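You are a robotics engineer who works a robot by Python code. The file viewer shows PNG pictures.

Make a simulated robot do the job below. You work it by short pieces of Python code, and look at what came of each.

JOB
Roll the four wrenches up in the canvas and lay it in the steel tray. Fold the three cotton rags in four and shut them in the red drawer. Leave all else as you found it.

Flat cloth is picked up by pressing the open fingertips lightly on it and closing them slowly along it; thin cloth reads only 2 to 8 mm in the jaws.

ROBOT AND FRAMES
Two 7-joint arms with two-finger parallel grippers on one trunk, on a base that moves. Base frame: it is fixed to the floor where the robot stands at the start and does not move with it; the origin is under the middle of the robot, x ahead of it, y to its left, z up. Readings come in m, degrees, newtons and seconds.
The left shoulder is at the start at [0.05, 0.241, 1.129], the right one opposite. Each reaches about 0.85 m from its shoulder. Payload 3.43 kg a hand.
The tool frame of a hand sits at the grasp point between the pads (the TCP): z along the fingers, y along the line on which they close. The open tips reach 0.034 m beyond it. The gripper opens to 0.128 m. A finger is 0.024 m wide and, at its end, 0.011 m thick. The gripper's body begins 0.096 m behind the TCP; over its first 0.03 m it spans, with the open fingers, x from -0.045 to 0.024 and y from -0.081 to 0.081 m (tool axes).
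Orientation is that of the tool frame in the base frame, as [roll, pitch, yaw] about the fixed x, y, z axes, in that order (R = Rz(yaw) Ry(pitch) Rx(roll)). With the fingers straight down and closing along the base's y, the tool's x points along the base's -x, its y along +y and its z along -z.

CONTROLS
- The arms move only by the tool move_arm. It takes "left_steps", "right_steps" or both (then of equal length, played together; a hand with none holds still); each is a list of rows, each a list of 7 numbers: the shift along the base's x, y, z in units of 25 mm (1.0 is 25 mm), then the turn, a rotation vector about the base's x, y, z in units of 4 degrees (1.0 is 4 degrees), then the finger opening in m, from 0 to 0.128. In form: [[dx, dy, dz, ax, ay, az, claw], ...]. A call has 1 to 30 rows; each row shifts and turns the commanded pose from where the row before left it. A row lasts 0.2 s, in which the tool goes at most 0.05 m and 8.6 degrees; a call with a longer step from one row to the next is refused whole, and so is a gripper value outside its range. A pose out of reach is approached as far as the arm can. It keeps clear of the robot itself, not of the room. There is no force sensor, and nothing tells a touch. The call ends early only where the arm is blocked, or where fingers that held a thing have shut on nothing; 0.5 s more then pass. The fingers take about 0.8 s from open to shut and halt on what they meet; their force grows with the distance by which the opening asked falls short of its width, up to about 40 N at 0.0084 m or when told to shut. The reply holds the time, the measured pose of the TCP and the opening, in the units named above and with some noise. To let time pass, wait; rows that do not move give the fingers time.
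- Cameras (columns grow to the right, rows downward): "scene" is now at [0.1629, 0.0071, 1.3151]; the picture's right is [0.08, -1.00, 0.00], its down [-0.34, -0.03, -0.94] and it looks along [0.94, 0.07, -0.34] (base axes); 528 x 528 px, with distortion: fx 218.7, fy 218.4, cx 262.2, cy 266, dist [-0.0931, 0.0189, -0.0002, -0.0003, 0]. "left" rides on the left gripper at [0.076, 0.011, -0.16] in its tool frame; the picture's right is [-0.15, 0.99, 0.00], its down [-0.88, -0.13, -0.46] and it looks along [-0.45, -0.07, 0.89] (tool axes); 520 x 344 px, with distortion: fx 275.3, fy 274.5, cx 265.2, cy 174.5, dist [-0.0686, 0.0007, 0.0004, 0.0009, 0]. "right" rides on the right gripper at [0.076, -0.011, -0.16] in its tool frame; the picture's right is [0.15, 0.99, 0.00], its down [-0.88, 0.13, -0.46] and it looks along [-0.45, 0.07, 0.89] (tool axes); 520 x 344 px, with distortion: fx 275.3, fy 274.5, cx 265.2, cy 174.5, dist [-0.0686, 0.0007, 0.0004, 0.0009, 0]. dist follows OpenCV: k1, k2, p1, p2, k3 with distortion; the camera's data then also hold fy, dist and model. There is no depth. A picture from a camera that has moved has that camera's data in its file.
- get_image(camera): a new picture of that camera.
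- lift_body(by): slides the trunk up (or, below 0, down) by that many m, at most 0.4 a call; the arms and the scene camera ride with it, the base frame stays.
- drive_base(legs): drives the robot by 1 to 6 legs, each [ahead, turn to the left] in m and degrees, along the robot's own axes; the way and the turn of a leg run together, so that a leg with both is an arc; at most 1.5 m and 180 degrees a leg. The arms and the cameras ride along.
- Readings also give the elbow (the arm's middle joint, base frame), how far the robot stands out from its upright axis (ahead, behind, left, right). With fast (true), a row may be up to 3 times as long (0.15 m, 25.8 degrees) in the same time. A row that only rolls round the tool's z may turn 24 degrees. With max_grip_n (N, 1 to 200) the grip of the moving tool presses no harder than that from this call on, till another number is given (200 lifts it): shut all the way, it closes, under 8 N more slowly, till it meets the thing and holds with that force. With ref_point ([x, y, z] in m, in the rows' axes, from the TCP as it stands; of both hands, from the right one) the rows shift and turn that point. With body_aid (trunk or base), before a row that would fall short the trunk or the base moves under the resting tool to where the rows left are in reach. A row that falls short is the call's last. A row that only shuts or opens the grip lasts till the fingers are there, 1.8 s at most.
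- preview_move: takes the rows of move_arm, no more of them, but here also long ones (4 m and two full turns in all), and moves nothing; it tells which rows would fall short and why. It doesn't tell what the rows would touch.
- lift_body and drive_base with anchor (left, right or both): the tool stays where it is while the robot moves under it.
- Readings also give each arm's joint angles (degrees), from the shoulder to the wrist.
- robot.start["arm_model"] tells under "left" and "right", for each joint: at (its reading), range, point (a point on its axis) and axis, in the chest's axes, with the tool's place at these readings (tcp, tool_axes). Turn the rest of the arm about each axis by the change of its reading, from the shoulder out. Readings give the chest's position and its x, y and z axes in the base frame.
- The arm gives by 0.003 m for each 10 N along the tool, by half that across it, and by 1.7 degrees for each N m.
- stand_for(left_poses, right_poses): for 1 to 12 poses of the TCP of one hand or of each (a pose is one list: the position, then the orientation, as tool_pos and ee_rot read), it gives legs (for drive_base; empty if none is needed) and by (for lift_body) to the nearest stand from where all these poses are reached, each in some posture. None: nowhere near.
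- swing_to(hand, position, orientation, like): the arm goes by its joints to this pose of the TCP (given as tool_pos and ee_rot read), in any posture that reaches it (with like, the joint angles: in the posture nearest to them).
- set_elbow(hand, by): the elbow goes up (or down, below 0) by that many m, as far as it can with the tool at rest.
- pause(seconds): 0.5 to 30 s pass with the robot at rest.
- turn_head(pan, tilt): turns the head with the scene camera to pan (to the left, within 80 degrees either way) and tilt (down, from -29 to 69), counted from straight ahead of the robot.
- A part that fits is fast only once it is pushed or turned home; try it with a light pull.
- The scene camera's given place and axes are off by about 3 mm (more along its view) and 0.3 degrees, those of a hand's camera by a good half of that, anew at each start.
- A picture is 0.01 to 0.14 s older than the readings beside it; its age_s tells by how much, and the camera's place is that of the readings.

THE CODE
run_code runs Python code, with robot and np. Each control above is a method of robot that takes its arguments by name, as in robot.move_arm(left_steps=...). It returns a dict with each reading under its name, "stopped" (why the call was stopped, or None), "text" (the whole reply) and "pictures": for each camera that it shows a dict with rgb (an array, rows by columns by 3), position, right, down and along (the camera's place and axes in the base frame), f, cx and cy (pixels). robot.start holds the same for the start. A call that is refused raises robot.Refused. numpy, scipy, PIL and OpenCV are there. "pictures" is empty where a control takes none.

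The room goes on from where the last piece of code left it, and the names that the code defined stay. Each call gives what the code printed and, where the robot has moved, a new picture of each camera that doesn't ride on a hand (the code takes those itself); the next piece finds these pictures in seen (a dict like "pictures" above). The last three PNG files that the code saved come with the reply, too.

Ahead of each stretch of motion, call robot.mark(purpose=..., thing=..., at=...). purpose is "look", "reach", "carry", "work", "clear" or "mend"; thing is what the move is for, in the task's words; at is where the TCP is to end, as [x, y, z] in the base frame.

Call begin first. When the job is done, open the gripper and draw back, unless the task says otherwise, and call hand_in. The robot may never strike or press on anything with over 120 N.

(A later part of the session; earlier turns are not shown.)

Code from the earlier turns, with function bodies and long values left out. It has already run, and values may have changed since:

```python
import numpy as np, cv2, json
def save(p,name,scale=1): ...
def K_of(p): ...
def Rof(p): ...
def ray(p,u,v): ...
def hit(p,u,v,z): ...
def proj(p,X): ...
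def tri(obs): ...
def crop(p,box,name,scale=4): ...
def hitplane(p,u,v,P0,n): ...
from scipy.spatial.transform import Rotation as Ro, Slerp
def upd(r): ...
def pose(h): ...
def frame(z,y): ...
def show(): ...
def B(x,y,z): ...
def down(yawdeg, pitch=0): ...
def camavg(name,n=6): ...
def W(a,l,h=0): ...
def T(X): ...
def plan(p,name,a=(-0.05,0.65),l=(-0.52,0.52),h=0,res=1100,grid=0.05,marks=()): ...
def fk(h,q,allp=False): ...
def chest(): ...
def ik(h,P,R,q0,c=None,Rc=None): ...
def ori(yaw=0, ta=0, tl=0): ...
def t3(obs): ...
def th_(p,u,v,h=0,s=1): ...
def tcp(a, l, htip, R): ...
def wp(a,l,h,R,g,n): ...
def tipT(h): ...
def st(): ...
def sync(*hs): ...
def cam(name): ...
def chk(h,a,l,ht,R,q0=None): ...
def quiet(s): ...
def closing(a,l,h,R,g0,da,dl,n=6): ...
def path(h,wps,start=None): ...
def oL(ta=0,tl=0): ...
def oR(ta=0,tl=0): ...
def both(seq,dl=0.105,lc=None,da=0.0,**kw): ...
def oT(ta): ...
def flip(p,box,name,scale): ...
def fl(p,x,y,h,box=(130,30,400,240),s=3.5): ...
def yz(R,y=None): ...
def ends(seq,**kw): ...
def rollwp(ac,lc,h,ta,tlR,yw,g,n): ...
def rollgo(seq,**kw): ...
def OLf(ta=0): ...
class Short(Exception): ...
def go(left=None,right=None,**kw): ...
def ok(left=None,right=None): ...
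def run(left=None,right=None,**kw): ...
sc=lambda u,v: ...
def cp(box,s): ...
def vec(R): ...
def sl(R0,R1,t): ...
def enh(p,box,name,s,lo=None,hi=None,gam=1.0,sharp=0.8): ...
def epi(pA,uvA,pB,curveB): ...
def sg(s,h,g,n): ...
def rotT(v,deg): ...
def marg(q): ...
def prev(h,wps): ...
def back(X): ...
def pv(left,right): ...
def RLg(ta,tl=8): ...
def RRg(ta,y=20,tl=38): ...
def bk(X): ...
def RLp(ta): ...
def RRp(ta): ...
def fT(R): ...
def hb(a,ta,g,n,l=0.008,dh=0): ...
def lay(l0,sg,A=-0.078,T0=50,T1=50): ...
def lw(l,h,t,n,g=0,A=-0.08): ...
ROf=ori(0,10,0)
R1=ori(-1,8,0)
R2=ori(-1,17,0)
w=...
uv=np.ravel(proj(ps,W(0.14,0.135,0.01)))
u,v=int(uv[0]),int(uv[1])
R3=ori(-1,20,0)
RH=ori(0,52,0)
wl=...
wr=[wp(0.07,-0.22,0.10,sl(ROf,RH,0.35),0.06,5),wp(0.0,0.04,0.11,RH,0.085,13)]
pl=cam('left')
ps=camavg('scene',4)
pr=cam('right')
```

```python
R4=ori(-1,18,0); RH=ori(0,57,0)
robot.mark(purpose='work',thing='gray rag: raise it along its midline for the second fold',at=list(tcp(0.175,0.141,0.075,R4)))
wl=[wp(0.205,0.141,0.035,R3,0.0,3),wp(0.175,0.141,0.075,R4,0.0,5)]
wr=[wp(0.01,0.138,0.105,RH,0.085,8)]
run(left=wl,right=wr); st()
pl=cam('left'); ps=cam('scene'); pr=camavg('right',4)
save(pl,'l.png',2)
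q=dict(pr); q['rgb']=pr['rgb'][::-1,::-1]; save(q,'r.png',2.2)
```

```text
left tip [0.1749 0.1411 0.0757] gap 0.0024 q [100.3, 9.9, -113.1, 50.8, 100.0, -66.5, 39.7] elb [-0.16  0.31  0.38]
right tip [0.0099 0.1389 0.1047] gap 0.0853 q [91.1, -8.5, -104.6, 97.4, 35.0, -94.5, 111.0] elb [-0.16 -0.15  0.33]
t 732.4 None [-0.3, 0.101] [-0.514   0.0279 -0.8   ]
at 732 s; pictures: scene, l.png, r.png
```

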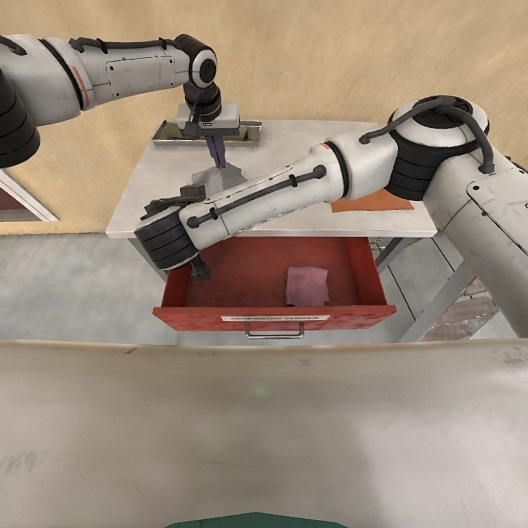

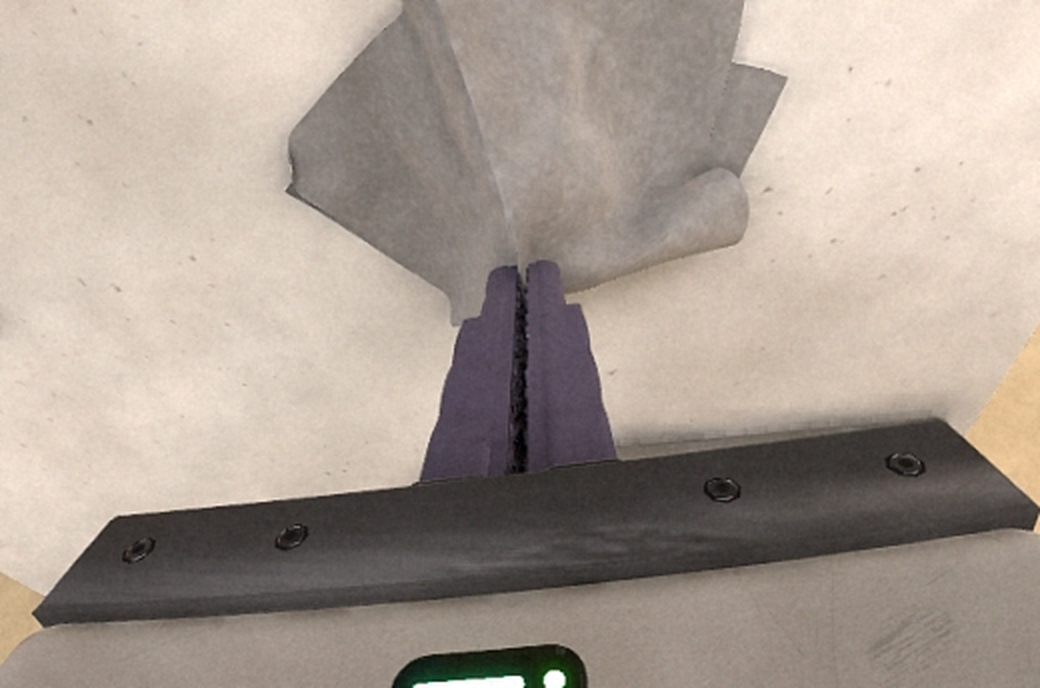

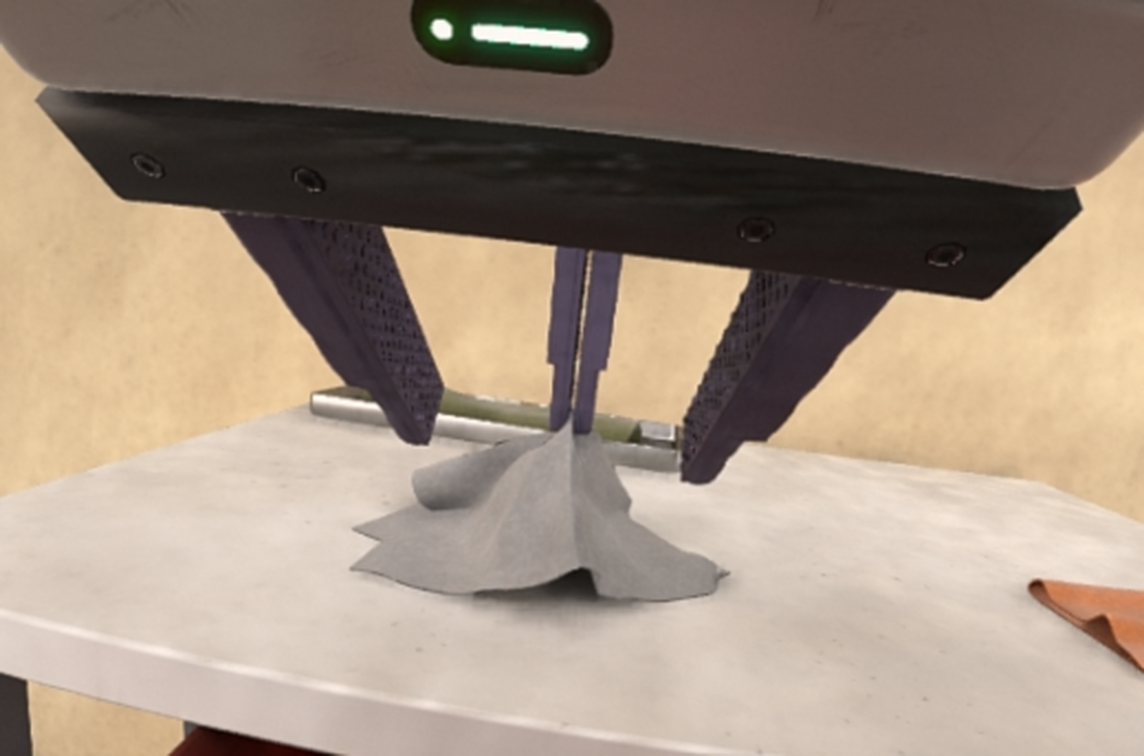

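```python
pl=camavg('left',4); ps=camavg('scene',6)
print(T(pr['position']),T(pl['position']))
enh(pl,(130,0,410,190),'a.png',4,sharp=0.6)
enh(pr,(170,55,375,175),'b.png',6,sharp=0.6)
enh(ps,(175,140,265,200),'c.png',10,sharp=0.6)
```

```text
[-0.19342354  0.12741994  0.147     ] [0.04282224 0.15295366 0.2378    ]
at 732 s; pictures: a.png, b.png, c.png
```

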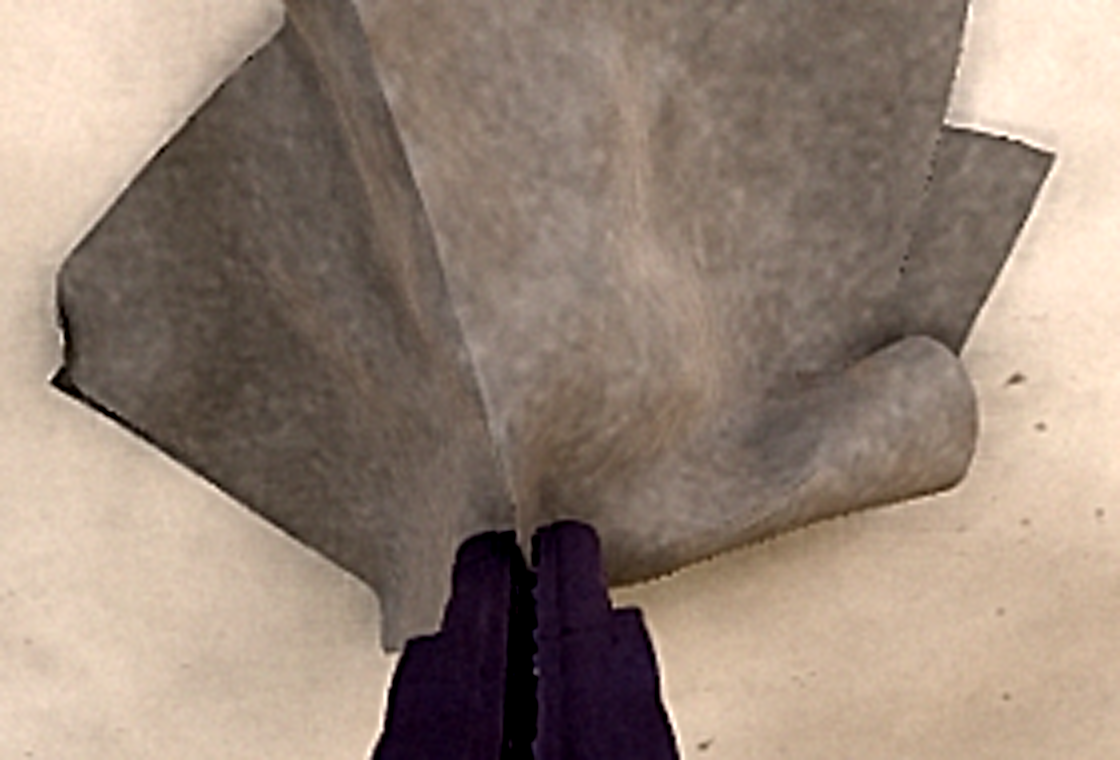

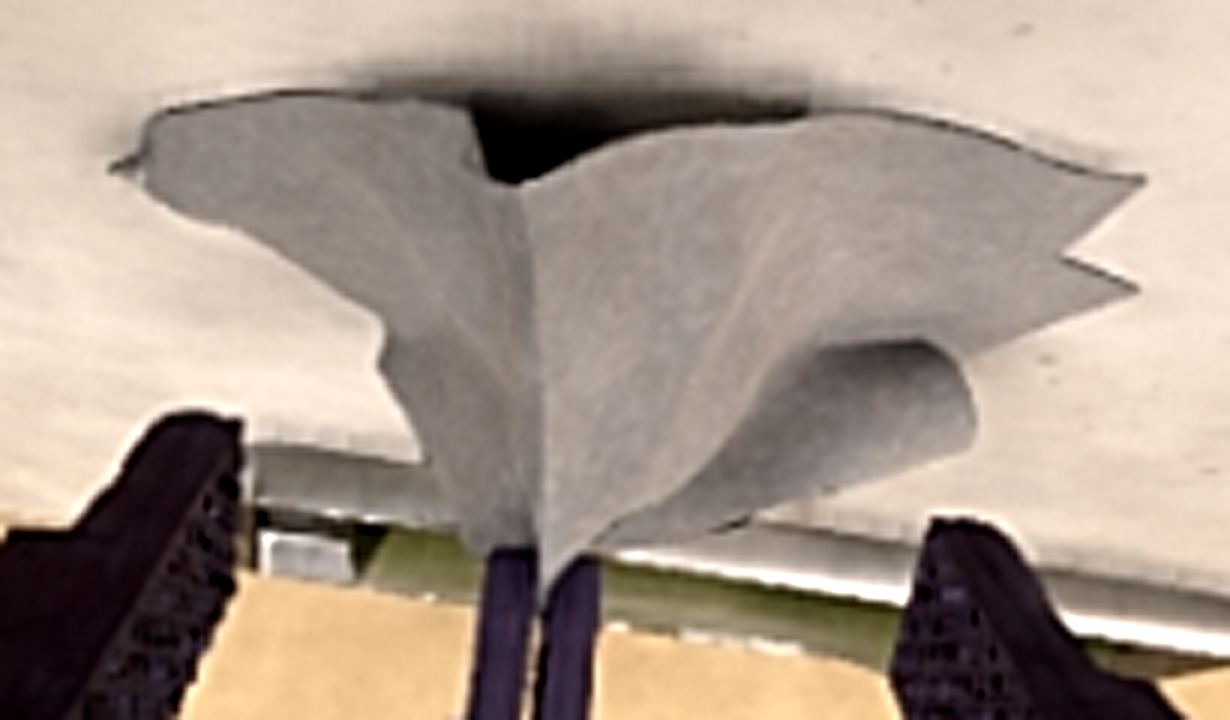

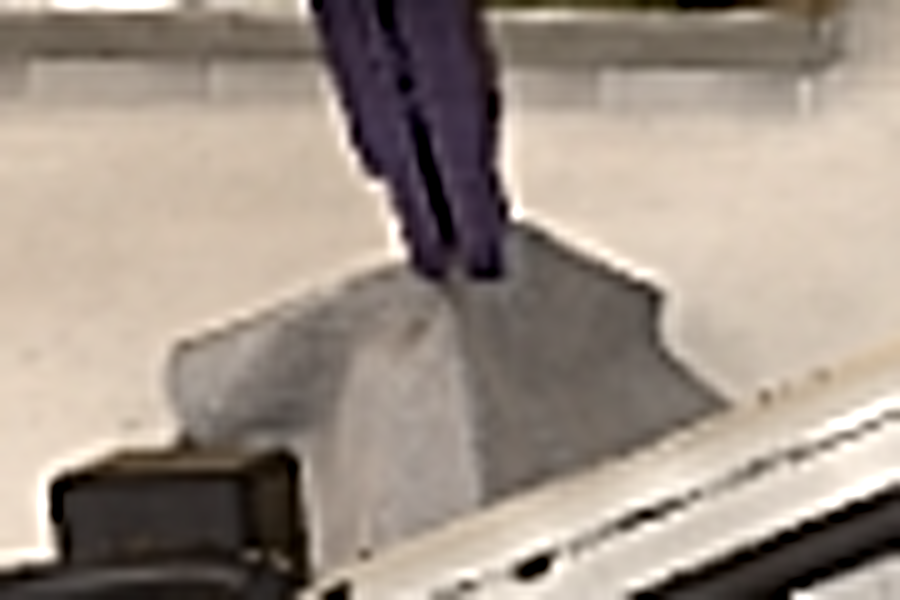

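```python
cr=lambda x,y:(170+x/6-0.4,55+y/6-0.4); cl=lambda x,y:(130+x/4-0.4,y/4-0.4); cs=lambda x,y:(175+x/10-0.45,140+y/10-0.45)
curL=[cl(*p) for p in [(522,540),(490,420),(455,310),(410,160),(355,0)]]
curS=[cs(*p) for p in [(448,280),(465,350),(475,430),(482,500)]]
for p in [(545,590),(545,500),(543,400),(538,300)]:
    print(p, epi(pr,cr(*p),pl,curL), epi(pr,cr(*p),ps,curS))
for h_ in (0.0,0.01,0.02,0.03,0.04):
    X=th_(pr,*cr(522,184),h_); print(h_,X,np.linalg.norm(X-np.array([0.172,0.141,0.085])).round(3))
print('corners', [th_(pr,*cr(*p),0.002) for p in [(110,168),(1143,180),(1140,290),(470,105),(810,112),(330,93)]])
print('L corners',[th_(pl,*cl(*p),0.002) for p in [(52,380),(1055,155),(385,652),(285,25)]])
print(t3([(pr,*cr(382,345)),(pl,*cl(378,600))]))
```

```text
(545, 590) (array([0.129 , 0.1395, 0.0875]), 0.001179198468310433) (array([0.128 , 0.1406, 0.0875]), 7.68621016266229e-05)
(545, 500) (array([0.1411, 0.1376, 0.0665]), 0.001259761057045107) (array([0.1131, 0.1378, 0.073 ]), 8.243939527825043e-05)
(543, 400) (array([0.1558, 0.1349, 0.0408]), 0.0011379807074820246) (array([0.0891, 0.1344, 0.061 ]), 1.0412165434266241e-05)
(538, 300) (array([0.1722, 0.1317, 0.0124]), 0.0006554745220340273) (array([0.1166, 0.1362, 0.035 ]), 0.005022389316475289)
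0.0 [0.1383 0.1253 0.    ] 0.093
0.01 [0.1158 0.1255 0.01  ] 0.095
0.02 [0.0932 0.1256 0.02  ] 0.103
0.03 [0.0706 0.1258 0.03  ] 0.116
0.04 [0.0481 0.1259 0.04  ] 0.133
corners [array([0.1562, 0.0355, 0.002 ]), array([0.0887, 0.2397, 0.002 ]), array([0.138 , 0.2605, 0.002 ]), array([0.102 , 0.1138, 0.002 ]), array([0.0842, 0.1751, 0.002 ]), array([0.1056, 0.0871, 0.002 ])]
L corners [array([0.1484, 0.0319, 0.002 ]), array([0.136, 0.259, 0.002]), array([0.2466, 0.0865, 0.002 ]), array([0.0869, 0.1076, 0.002 ])]
(array([0.2183, 0.0938, 0.0136]), array([0.0012, 0.0012]))
at 732 s; pictures: none, as the robot has not moved
```

```python
pr0=camavg('right',10)
enh(pr0,(220,55,320,105),'a.png',11,lo=20,hi=130,gam=0.7,sharp=0.3)
R5=ori(3,15,0); RH=ori(5,54,0)
wl=[wp(0.162,0.141,0.103,R5,0.0,5)]
wr=[wp(0.025,0.128,0.115,RH,0.09,5)]
run(left=wl,right=wr); st()
pl=camavg('left',4); ps=camavg('scene',4); pr=camavg('right',8)
save(pl,'l.png',2)
q=dict(pr); q['rgb']=pr['rgb'][::-1,::-1]; enh(q,(140,130,380,320),'r.png',5,lo=15,hi=220,gam=0.8,sharp=0.5)
```

```text
left tip [0.1617 0.1408 0.1029] gap 0.0024 q [103.2, 9.7, -112.7, 50.3, 103.9, -71.5, 41.8] elb [-0.16  0.31  0.39]
right tip [0.0255 0.1289 0.1153] gap 0.0903 q [93.4, -5.5, -102.6, 96.6, 39.5, -91.1, 102.4] elb [-0.15 -0.16  0.34]
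t 734.0 None [-0.3, 0.101] [-0.514   0.0279 -0.8   ]
at 734 s; pictures: scene, a.png, l.png, r.png
```

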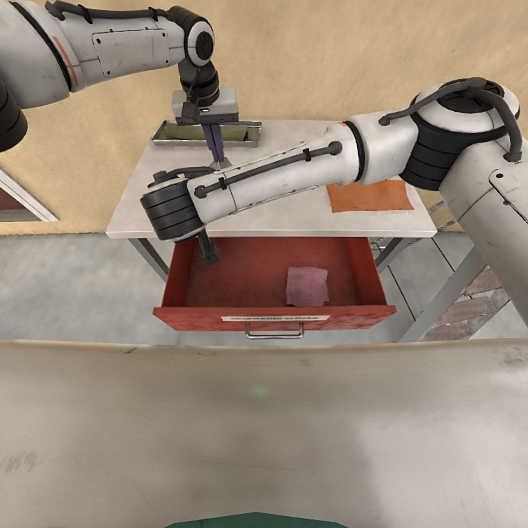

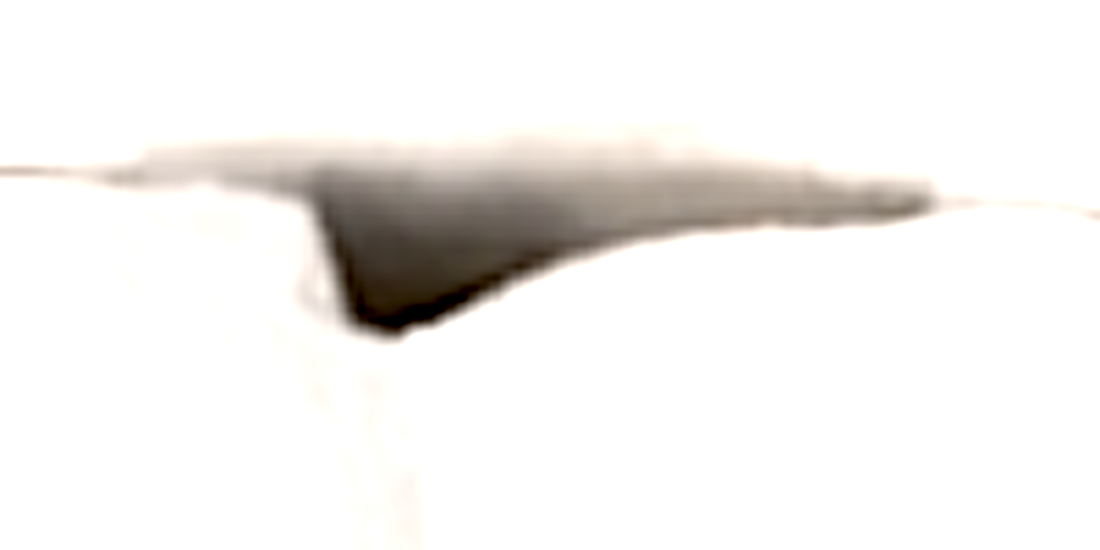

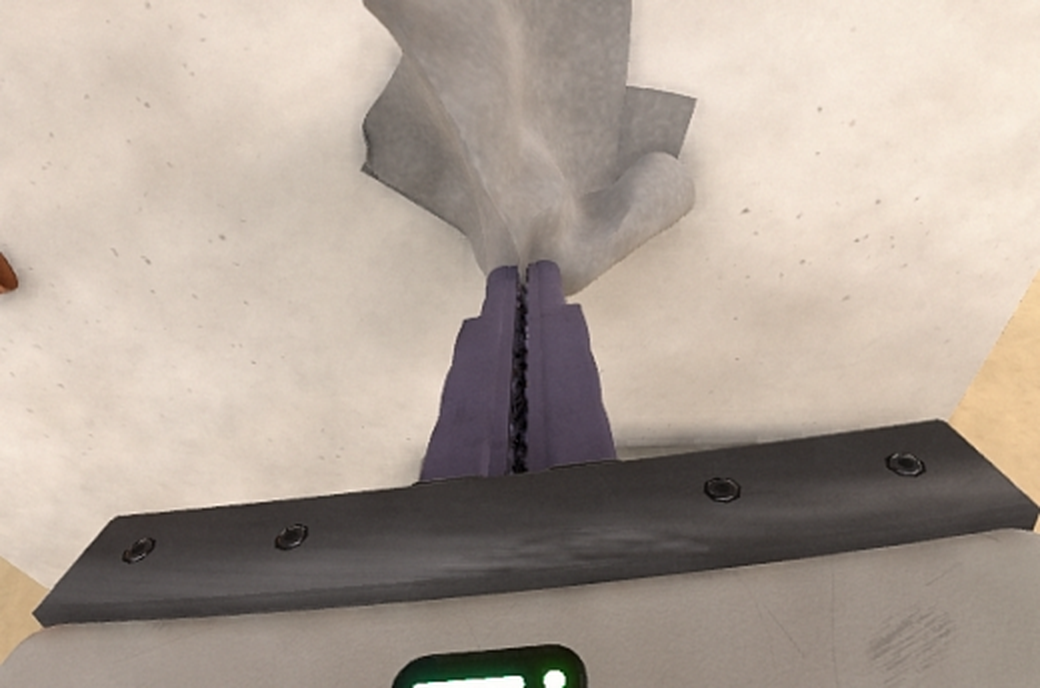

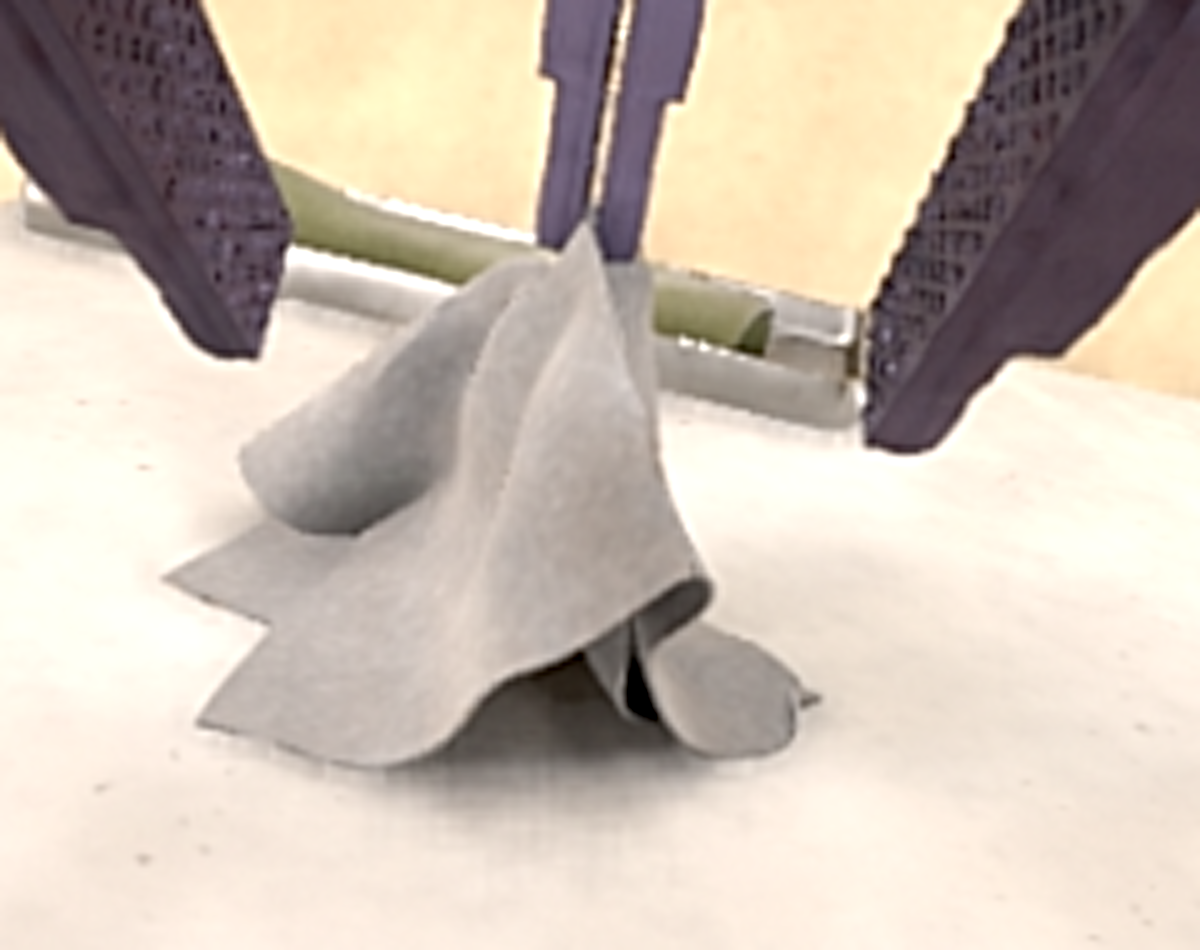

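```python
R6=ori(0,12,0); RH=ori(5,48,0)
chk('left',0.172,0.138,0.066,R6)
wl=[wp(0.172,0.138,0.066,R6,0.0,5)]
wr=[wp(0.035,0.128,0.105,RH,0.10,5)]
run(left=wl,right=wr); st()
pl=camavg('left',4); ps=camavg('scene',4); pr=camavg('right',8)
save(pl,'l.png',2)
q=dict(pr); q['rgb']=pr['rgb'][::-1,::-1]; enh(q,(130,130,390,320),'r.png',4.5,lo=15,hi=220,gam=0.8,sharp=0.5)
```

```text
left (0.172, 0.138, 0.066) 0.0 0.0 [  97.    4. -112.   37.  105.  -73.   32.] [-0.15  0.27  0.36]
left tip [0.1713 0.1376 0.066 ] gap 0.0024 q [96.9, 4.1, -111.3, 37.5, 104.2, -72.9, 32.4] elb [-0.15  0.28  0.36]
right tip [0.0347 0.1293 0.1053] gap 0.1003 q [92.5, -4.6, -100.0, 92.1, 44.4, -87.8, 96.7] elb [-0.15 -0.17  0.34]
t 735.9 None [-0.3, 0.101] [-0.514   0.0279 -0.8   ]
at 736 s; pictures: scene, l.png, r.png
```

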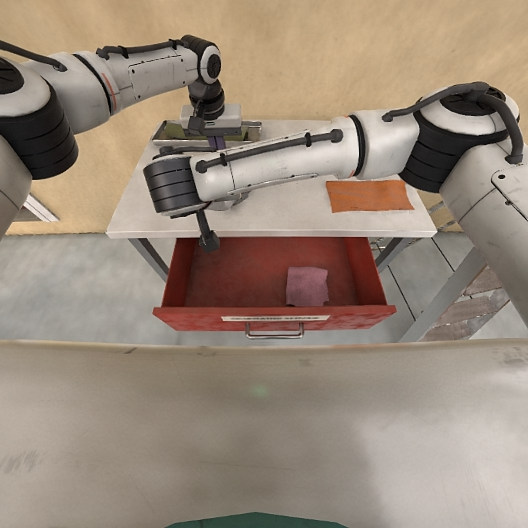

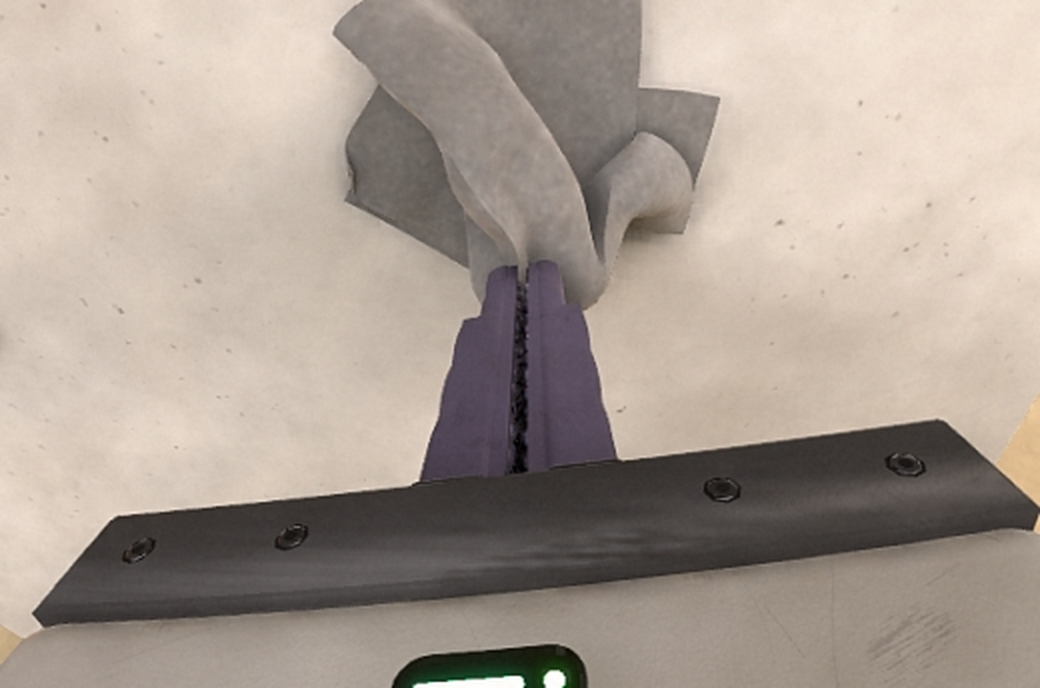

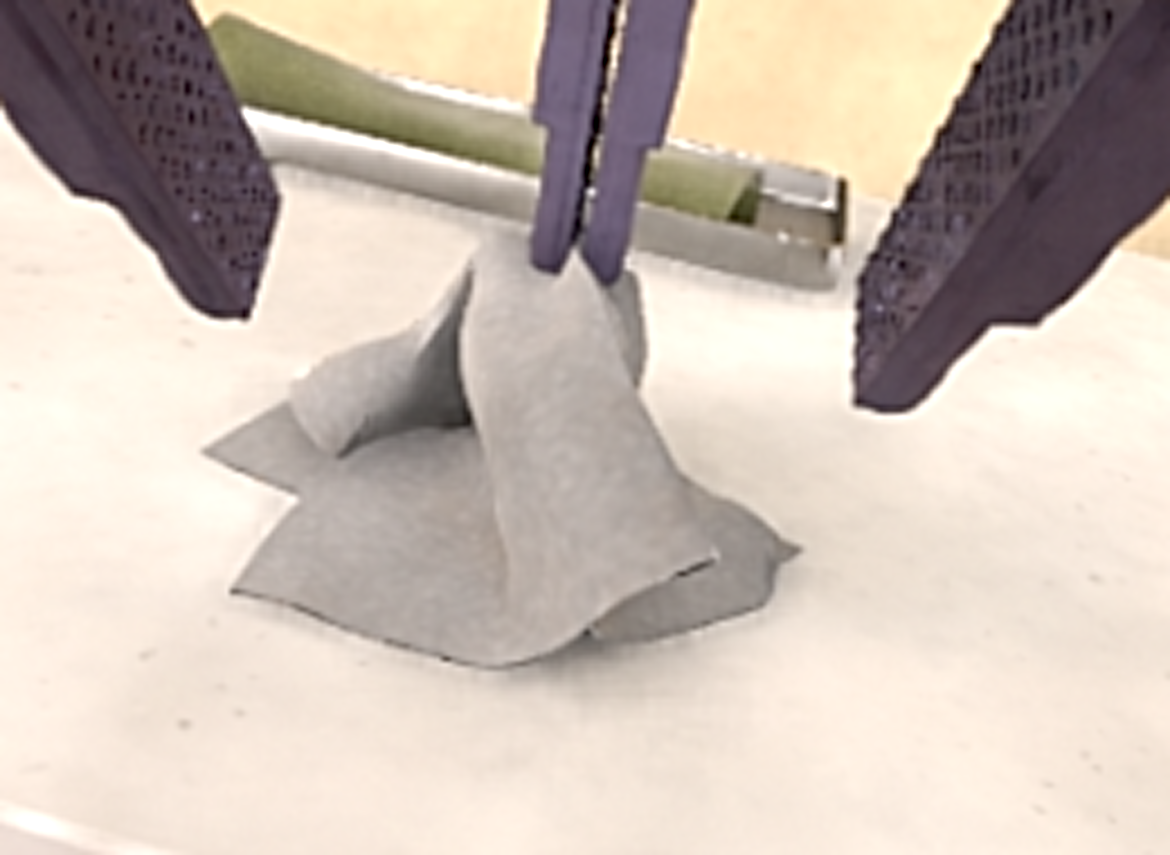

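```python
R7=ori(8,15,0)
robot.mark(purpose='mend',thing='gray rag: stand its ridge up again',at=list(tcp(0.185,0.115,0.092,R7)))
chk('left',0.185,0.115,0.092,R7)
run(left=[wp(0.185,0.115,0.092,R7,0.0,6)]); st()
pl=camavg('left',4); ps=camavg('scene',4); pr=camavg('right',8)
save(pl,'l.png',2)
q=dict(pr); q['rgb']=pr['rgb'][::-1,::-1]; enh(q,(150,120,410,310),'r.png',4.5,lo=15,hi=220,gam=0.8,sharp=0.5)
```

```text
left (0.185, 0.115, 0.092) 0.0 0.0 [  98.   -0. -111.   32.  104.  -73.   40.] [-0.15  0.25  0.37]
left tip [0.1844 0.1145 0.0929] gap 0.0024 q [98.0, -0.8, -110.2, 31.4, 103.7, -74.0, 39.7] elb [-0.15  0.25  0.36]
right tip [0.0347 0.129  0.1053] gap 0.1003 q [92.5, -4.6, -100.0, 92.1, 44.4, -87.8, 96.8] elb [-0.15 -0.17  0.34]
t 737.5 None [-0.3, 0.101] [-0.514   0.0279 -0.8   ]
at 738 s; pictures: scene, l.png, r.png
```

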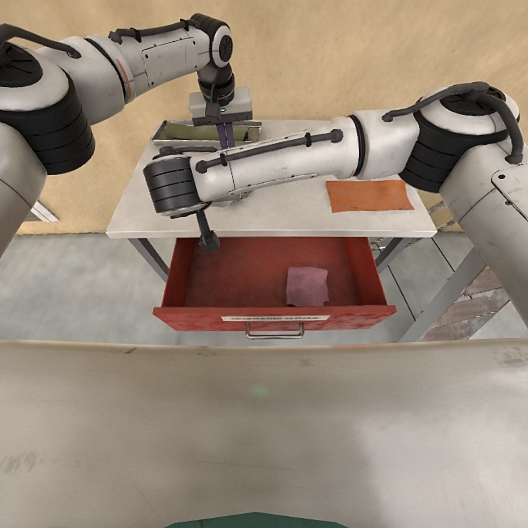

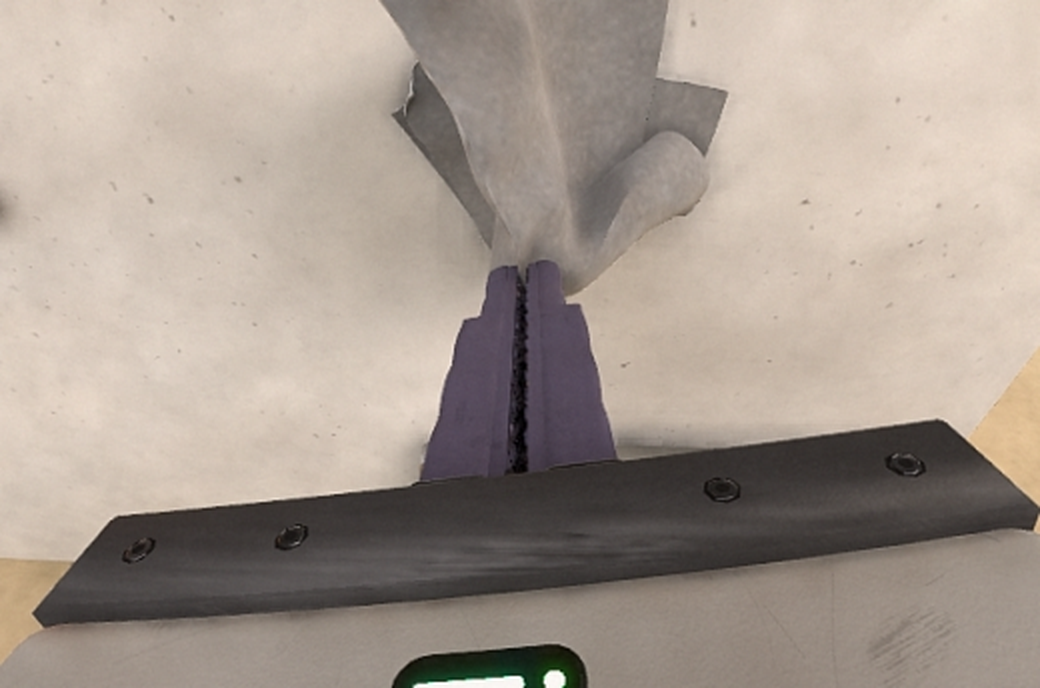

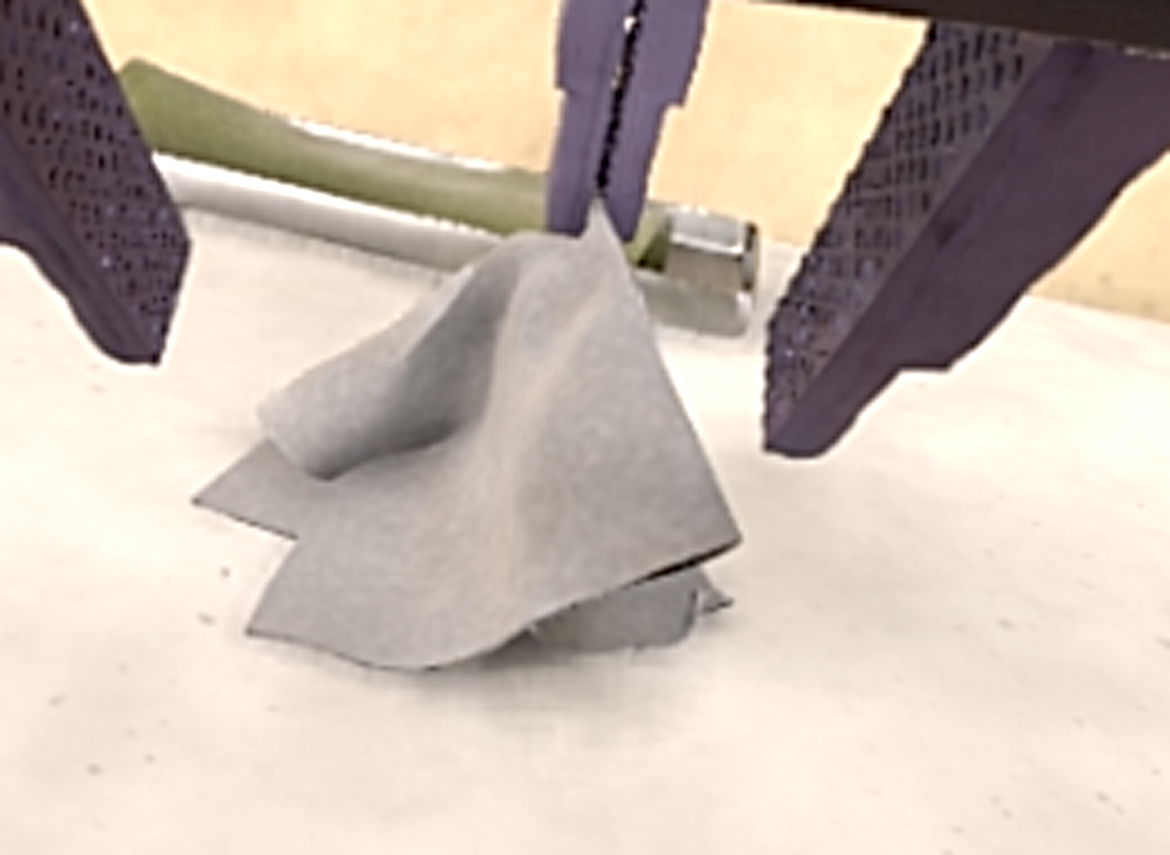

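```python
RS=ori(70,12,42)
print(vec(RS))
robot.mark(purpose='mend',thing='gray rag: right corner of its folded edge, to spread it again',at=list(tcp(0.16,0.0,0.09,RS)))
chk('right',0.16,0.0,0.09,RS)
wr=[wp(0.055,0.06,0.11,sl(RH,RS,0.45),0.07,5),wp(0.15,-0.005,0.095,RS,0.05,6)]
run(right=wr); st()
pl=camavg('left',4); ps=camavg('scene',6); pr=camavg('right',8)
enh(ps,(175,130,275,215),'s.png',10,sharp=0.6)
q=dict(pr); q['rgb']=pr['rgb'][::-1,::-1]; save(q,'r.png',2.2)
```

```text
[array([-0.2 , -0.7 , -0.69]), array([-0.97,  0.25,  0.03]), array([ 0.15,  0.67, -0.73])]
right (0.16, 0.0, 0.09) 0.0 0.0 [ 82.  18. -79.  43. 115. -65. -58.] [-0.16 -0.29  0.29]
left tip [0.1844 0.1145 0.0928] gap 0.0024 q [98.6, -1.0, -112.7, 31.5, 106.2, -73.2, 39.5] elb [-0.15  0.25  0.37]
right tip [ 0.1494 -0.0041  0.0955] gap 0.0501 q [84.3, 21.3, -85.4, 48.8, 120.9, -62.6, -57.5] elb [-0.17 -0.3   0.3 ]
t 740.5 None [-0.3, 0.101] [-0.514   0.0279 -0.8   ]
at 741 s; pictures: scene, s.png, r.png
```

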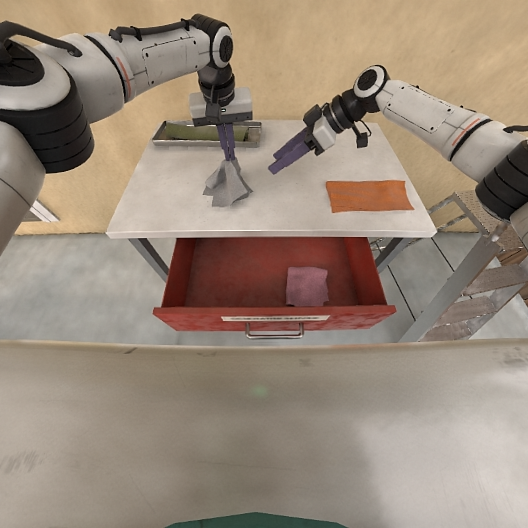

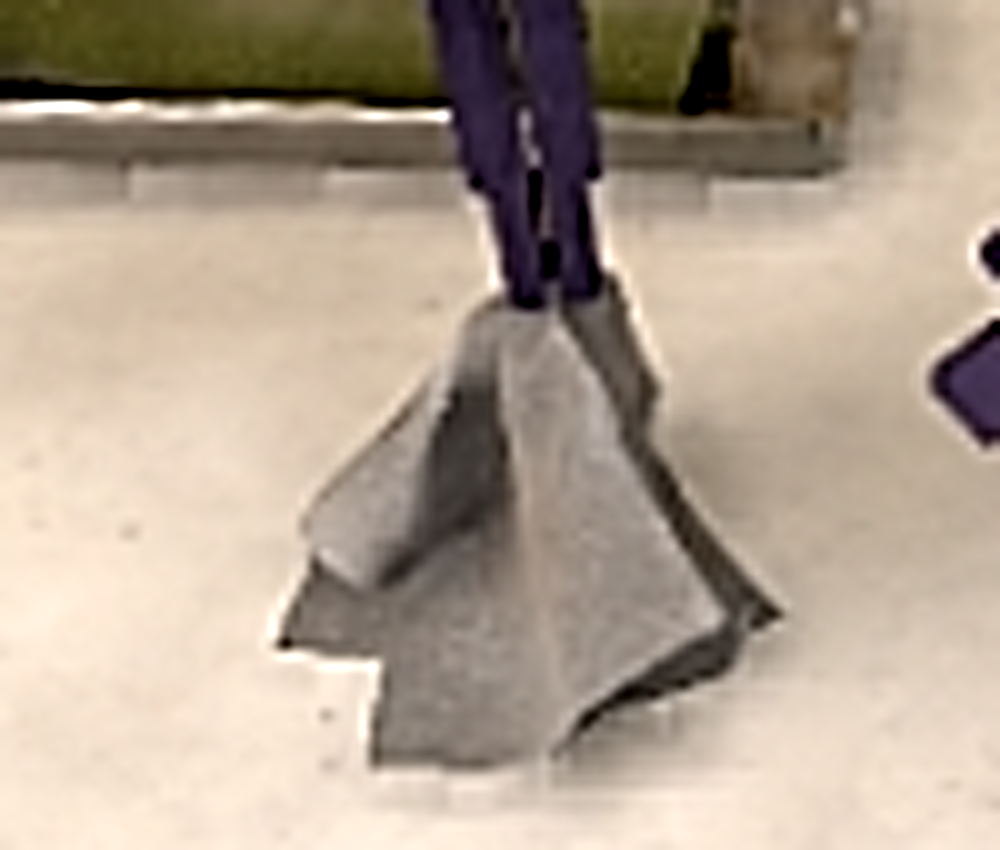

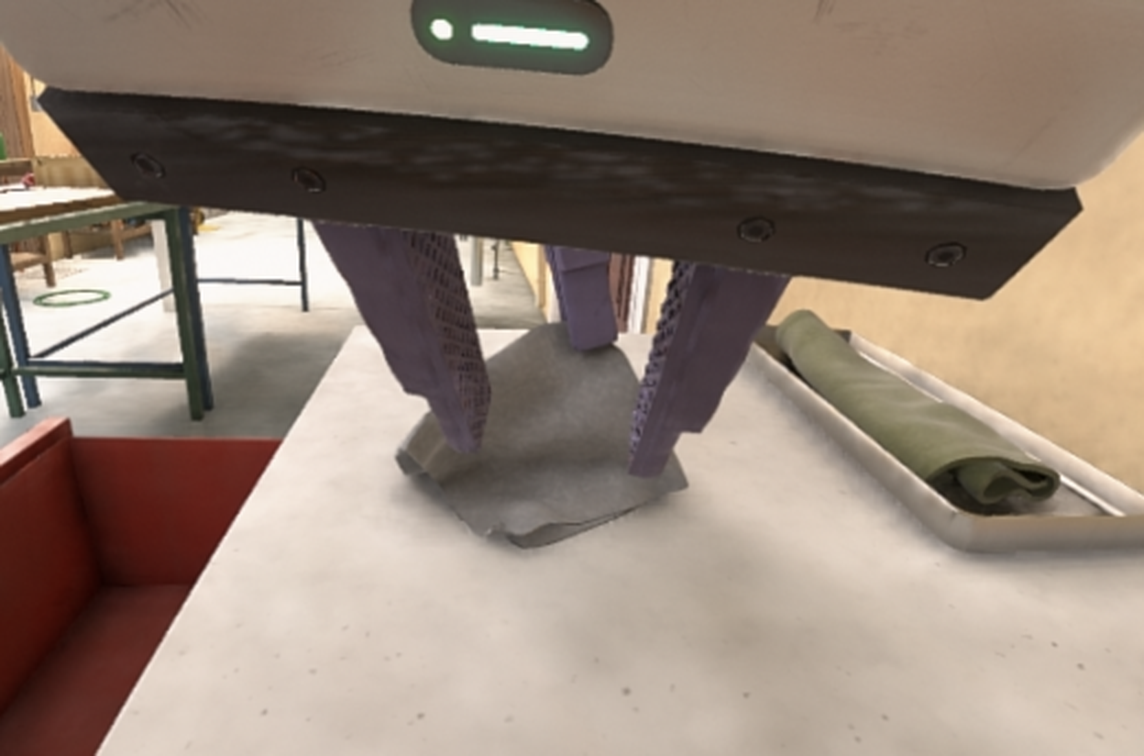

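```python
R8=ori(42,8,0)
RS2=Ro.from_euler('z',62,degrees=True)*ori(0,62,0)
print(vec(RS2))
robot.mark(purpose='work',thing='gray rag: let it hang in four and pass it to the right hand',at=list(tcp(0.11,0.135,0.215,R8)))
chk('left',0.11,0.135,0.215,R8); chk('right',0.04,0.0,0.185,RS2); chk('right',0.10,0.115,0.125,RS2)
wl=[wp(0.165,0.125,0.16,sl(R7,R8,0.3),0.0,5),wp(0.11,0.135,0.215,R8,0.0,8),wp(0.11,0.135,0.215,R8,0.0,3)]
wr=[wp(0.12,-0.015,0.125,sl(RS,RS2,0.3),0.05,5),wp(0.04,0.0,0.185,RS2,0.06,8)]
run(left=wl,right=wr); st()
pl=camavg('left',4); ps=camavg('scene',6); pr=camavg('right',8)
uv=np.ravel(proj(ps,W(0.11,0.135,0.14))); u,v=int(uv[0]),int(uv[1])
enh(ps,(u-60,v-60,u+60,v+60),'s.png',8,sharp=0.6)
q=dict(pr); q['rgb']=pr['rgb'][::-1,::-1]; save(q,'r.png',2.2); save(pl,'l.png',2)
```

```text
[array([-0.22, -0.41, -0.88]), array([-0.88,  0.47,  0.  ]), array([ 0.41,  0.78, -0.47])]
left (0.11, 0.135, 0.215) 0.0 0.0 [ 115.    9. -112.   49.  115.  -87.   79.] [-0.18  0.3   0.45]
right (0.04, 0.0, 0.185) 0.0 0.0 [ 84.  53. -86. 108.  99. -30. -14.] [-0.26 -0.45  0.31]
right (0.1, 0.115, 0.125) 0.0 0.0 [ 75.  28. -83.  87.  85. -28.  -9.] [-0.19 -0.34  0.26]
left tip [0.1099 0.1346 0.2153] gap 0.0024 q [114.4, 8.7, -109.6, 48.5, 113.4, -88.7, 78.7] elb [-0.18  0.3   0.45]
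right tip [0.0399 0.0005 0.186 ] gap 0.0601 q [91.1, 52.8, -94.0, 108.0, 104.9, -25.6, -17.3] elb [-0.26 -0.44  0.33]
t 743.8 None [-0.3, 0.101] [-0.514   0.0279 -0.8   ]
at 745 s; pictures: scene, s.png, r.png, l.png
```

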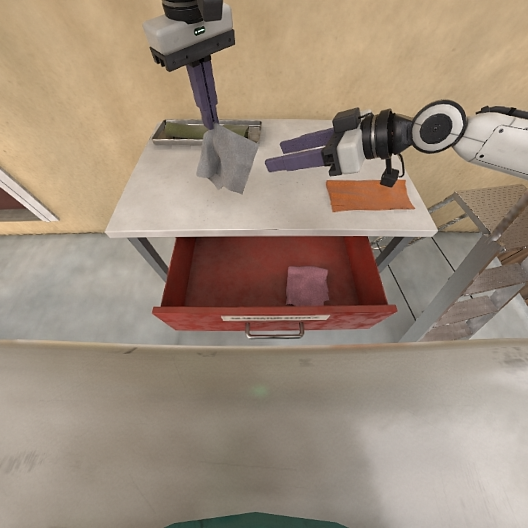

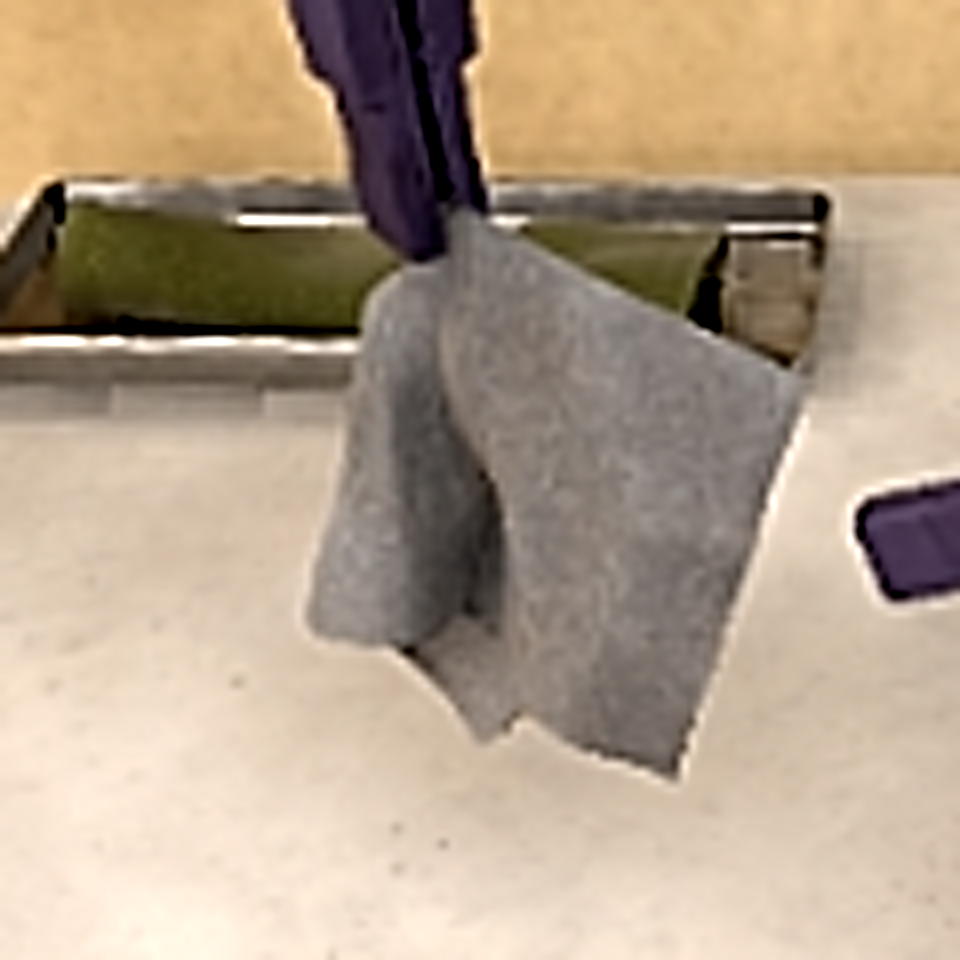

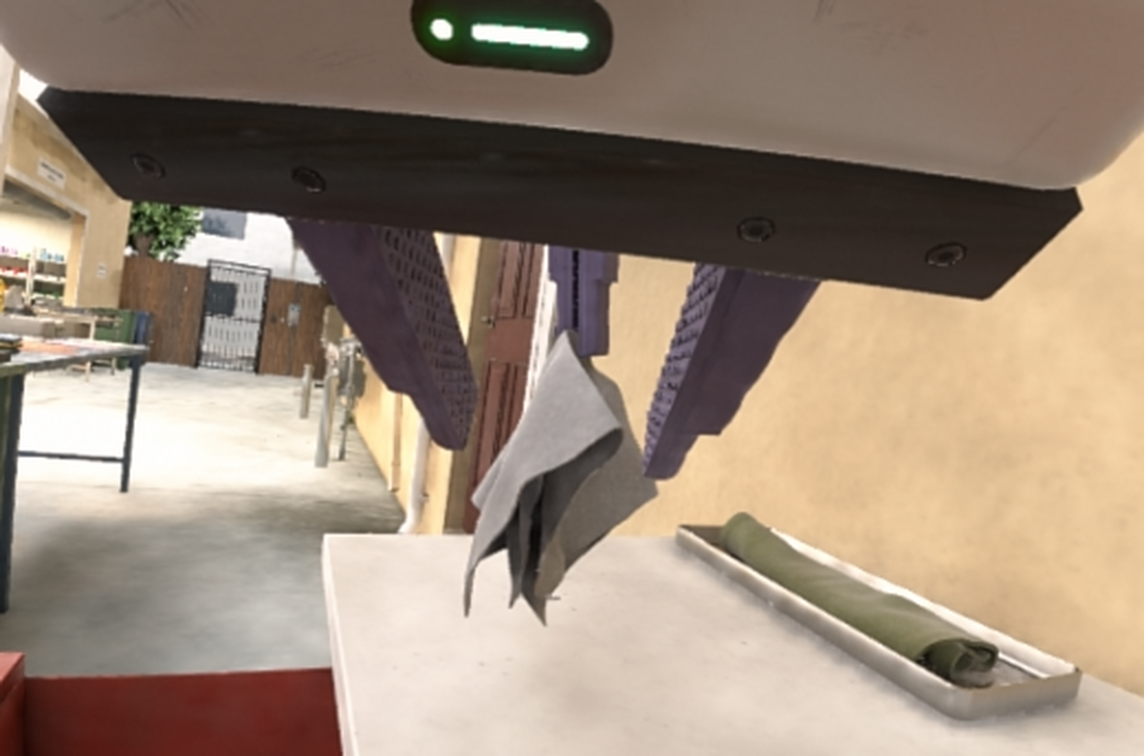

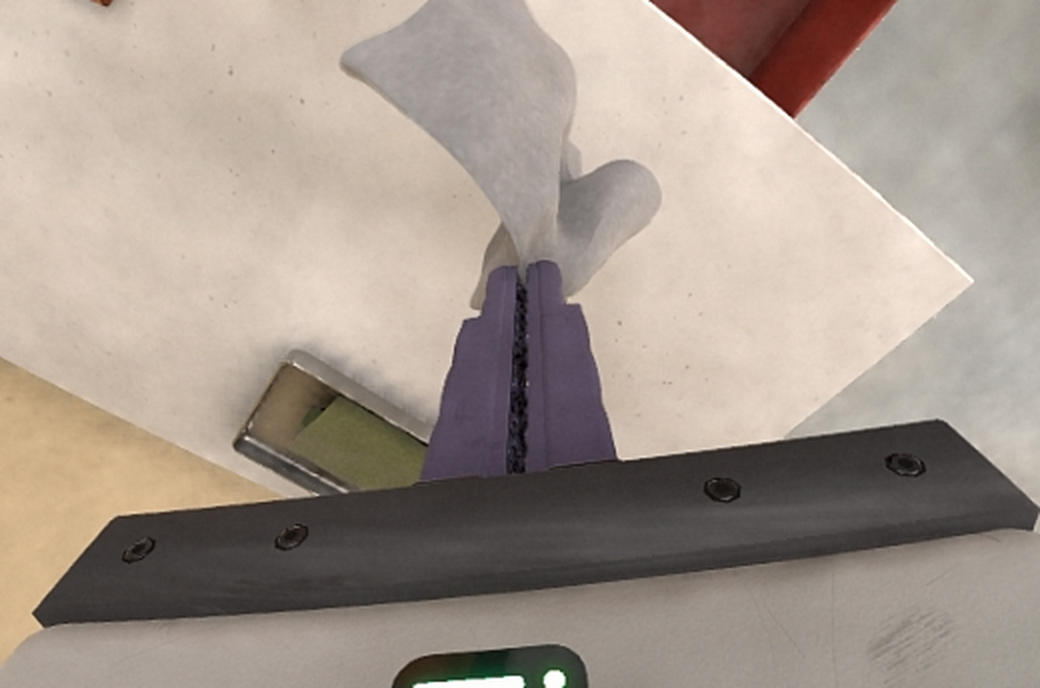

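```python
pr=camavg('right',16); ps=camavg('scene',10); pl=camavg('left',4)
q=dict(pr); q['rgb']=pr['rgb'][::-1,::-1]
enh(q,(195,140,315,295),'r.png',7,lo=15,hi=190,gam=0.75,sharp=0.7)
enh(ps,(u-45,v-45,u+45,v+45),'s.png',11,sharp=0.7)
print(u,v,T(pr['position']))
```

```text
218 157 [-0.04523427 -0.18802221  0.2098    ]
at 745 s; pictures: r.png, s.png
```

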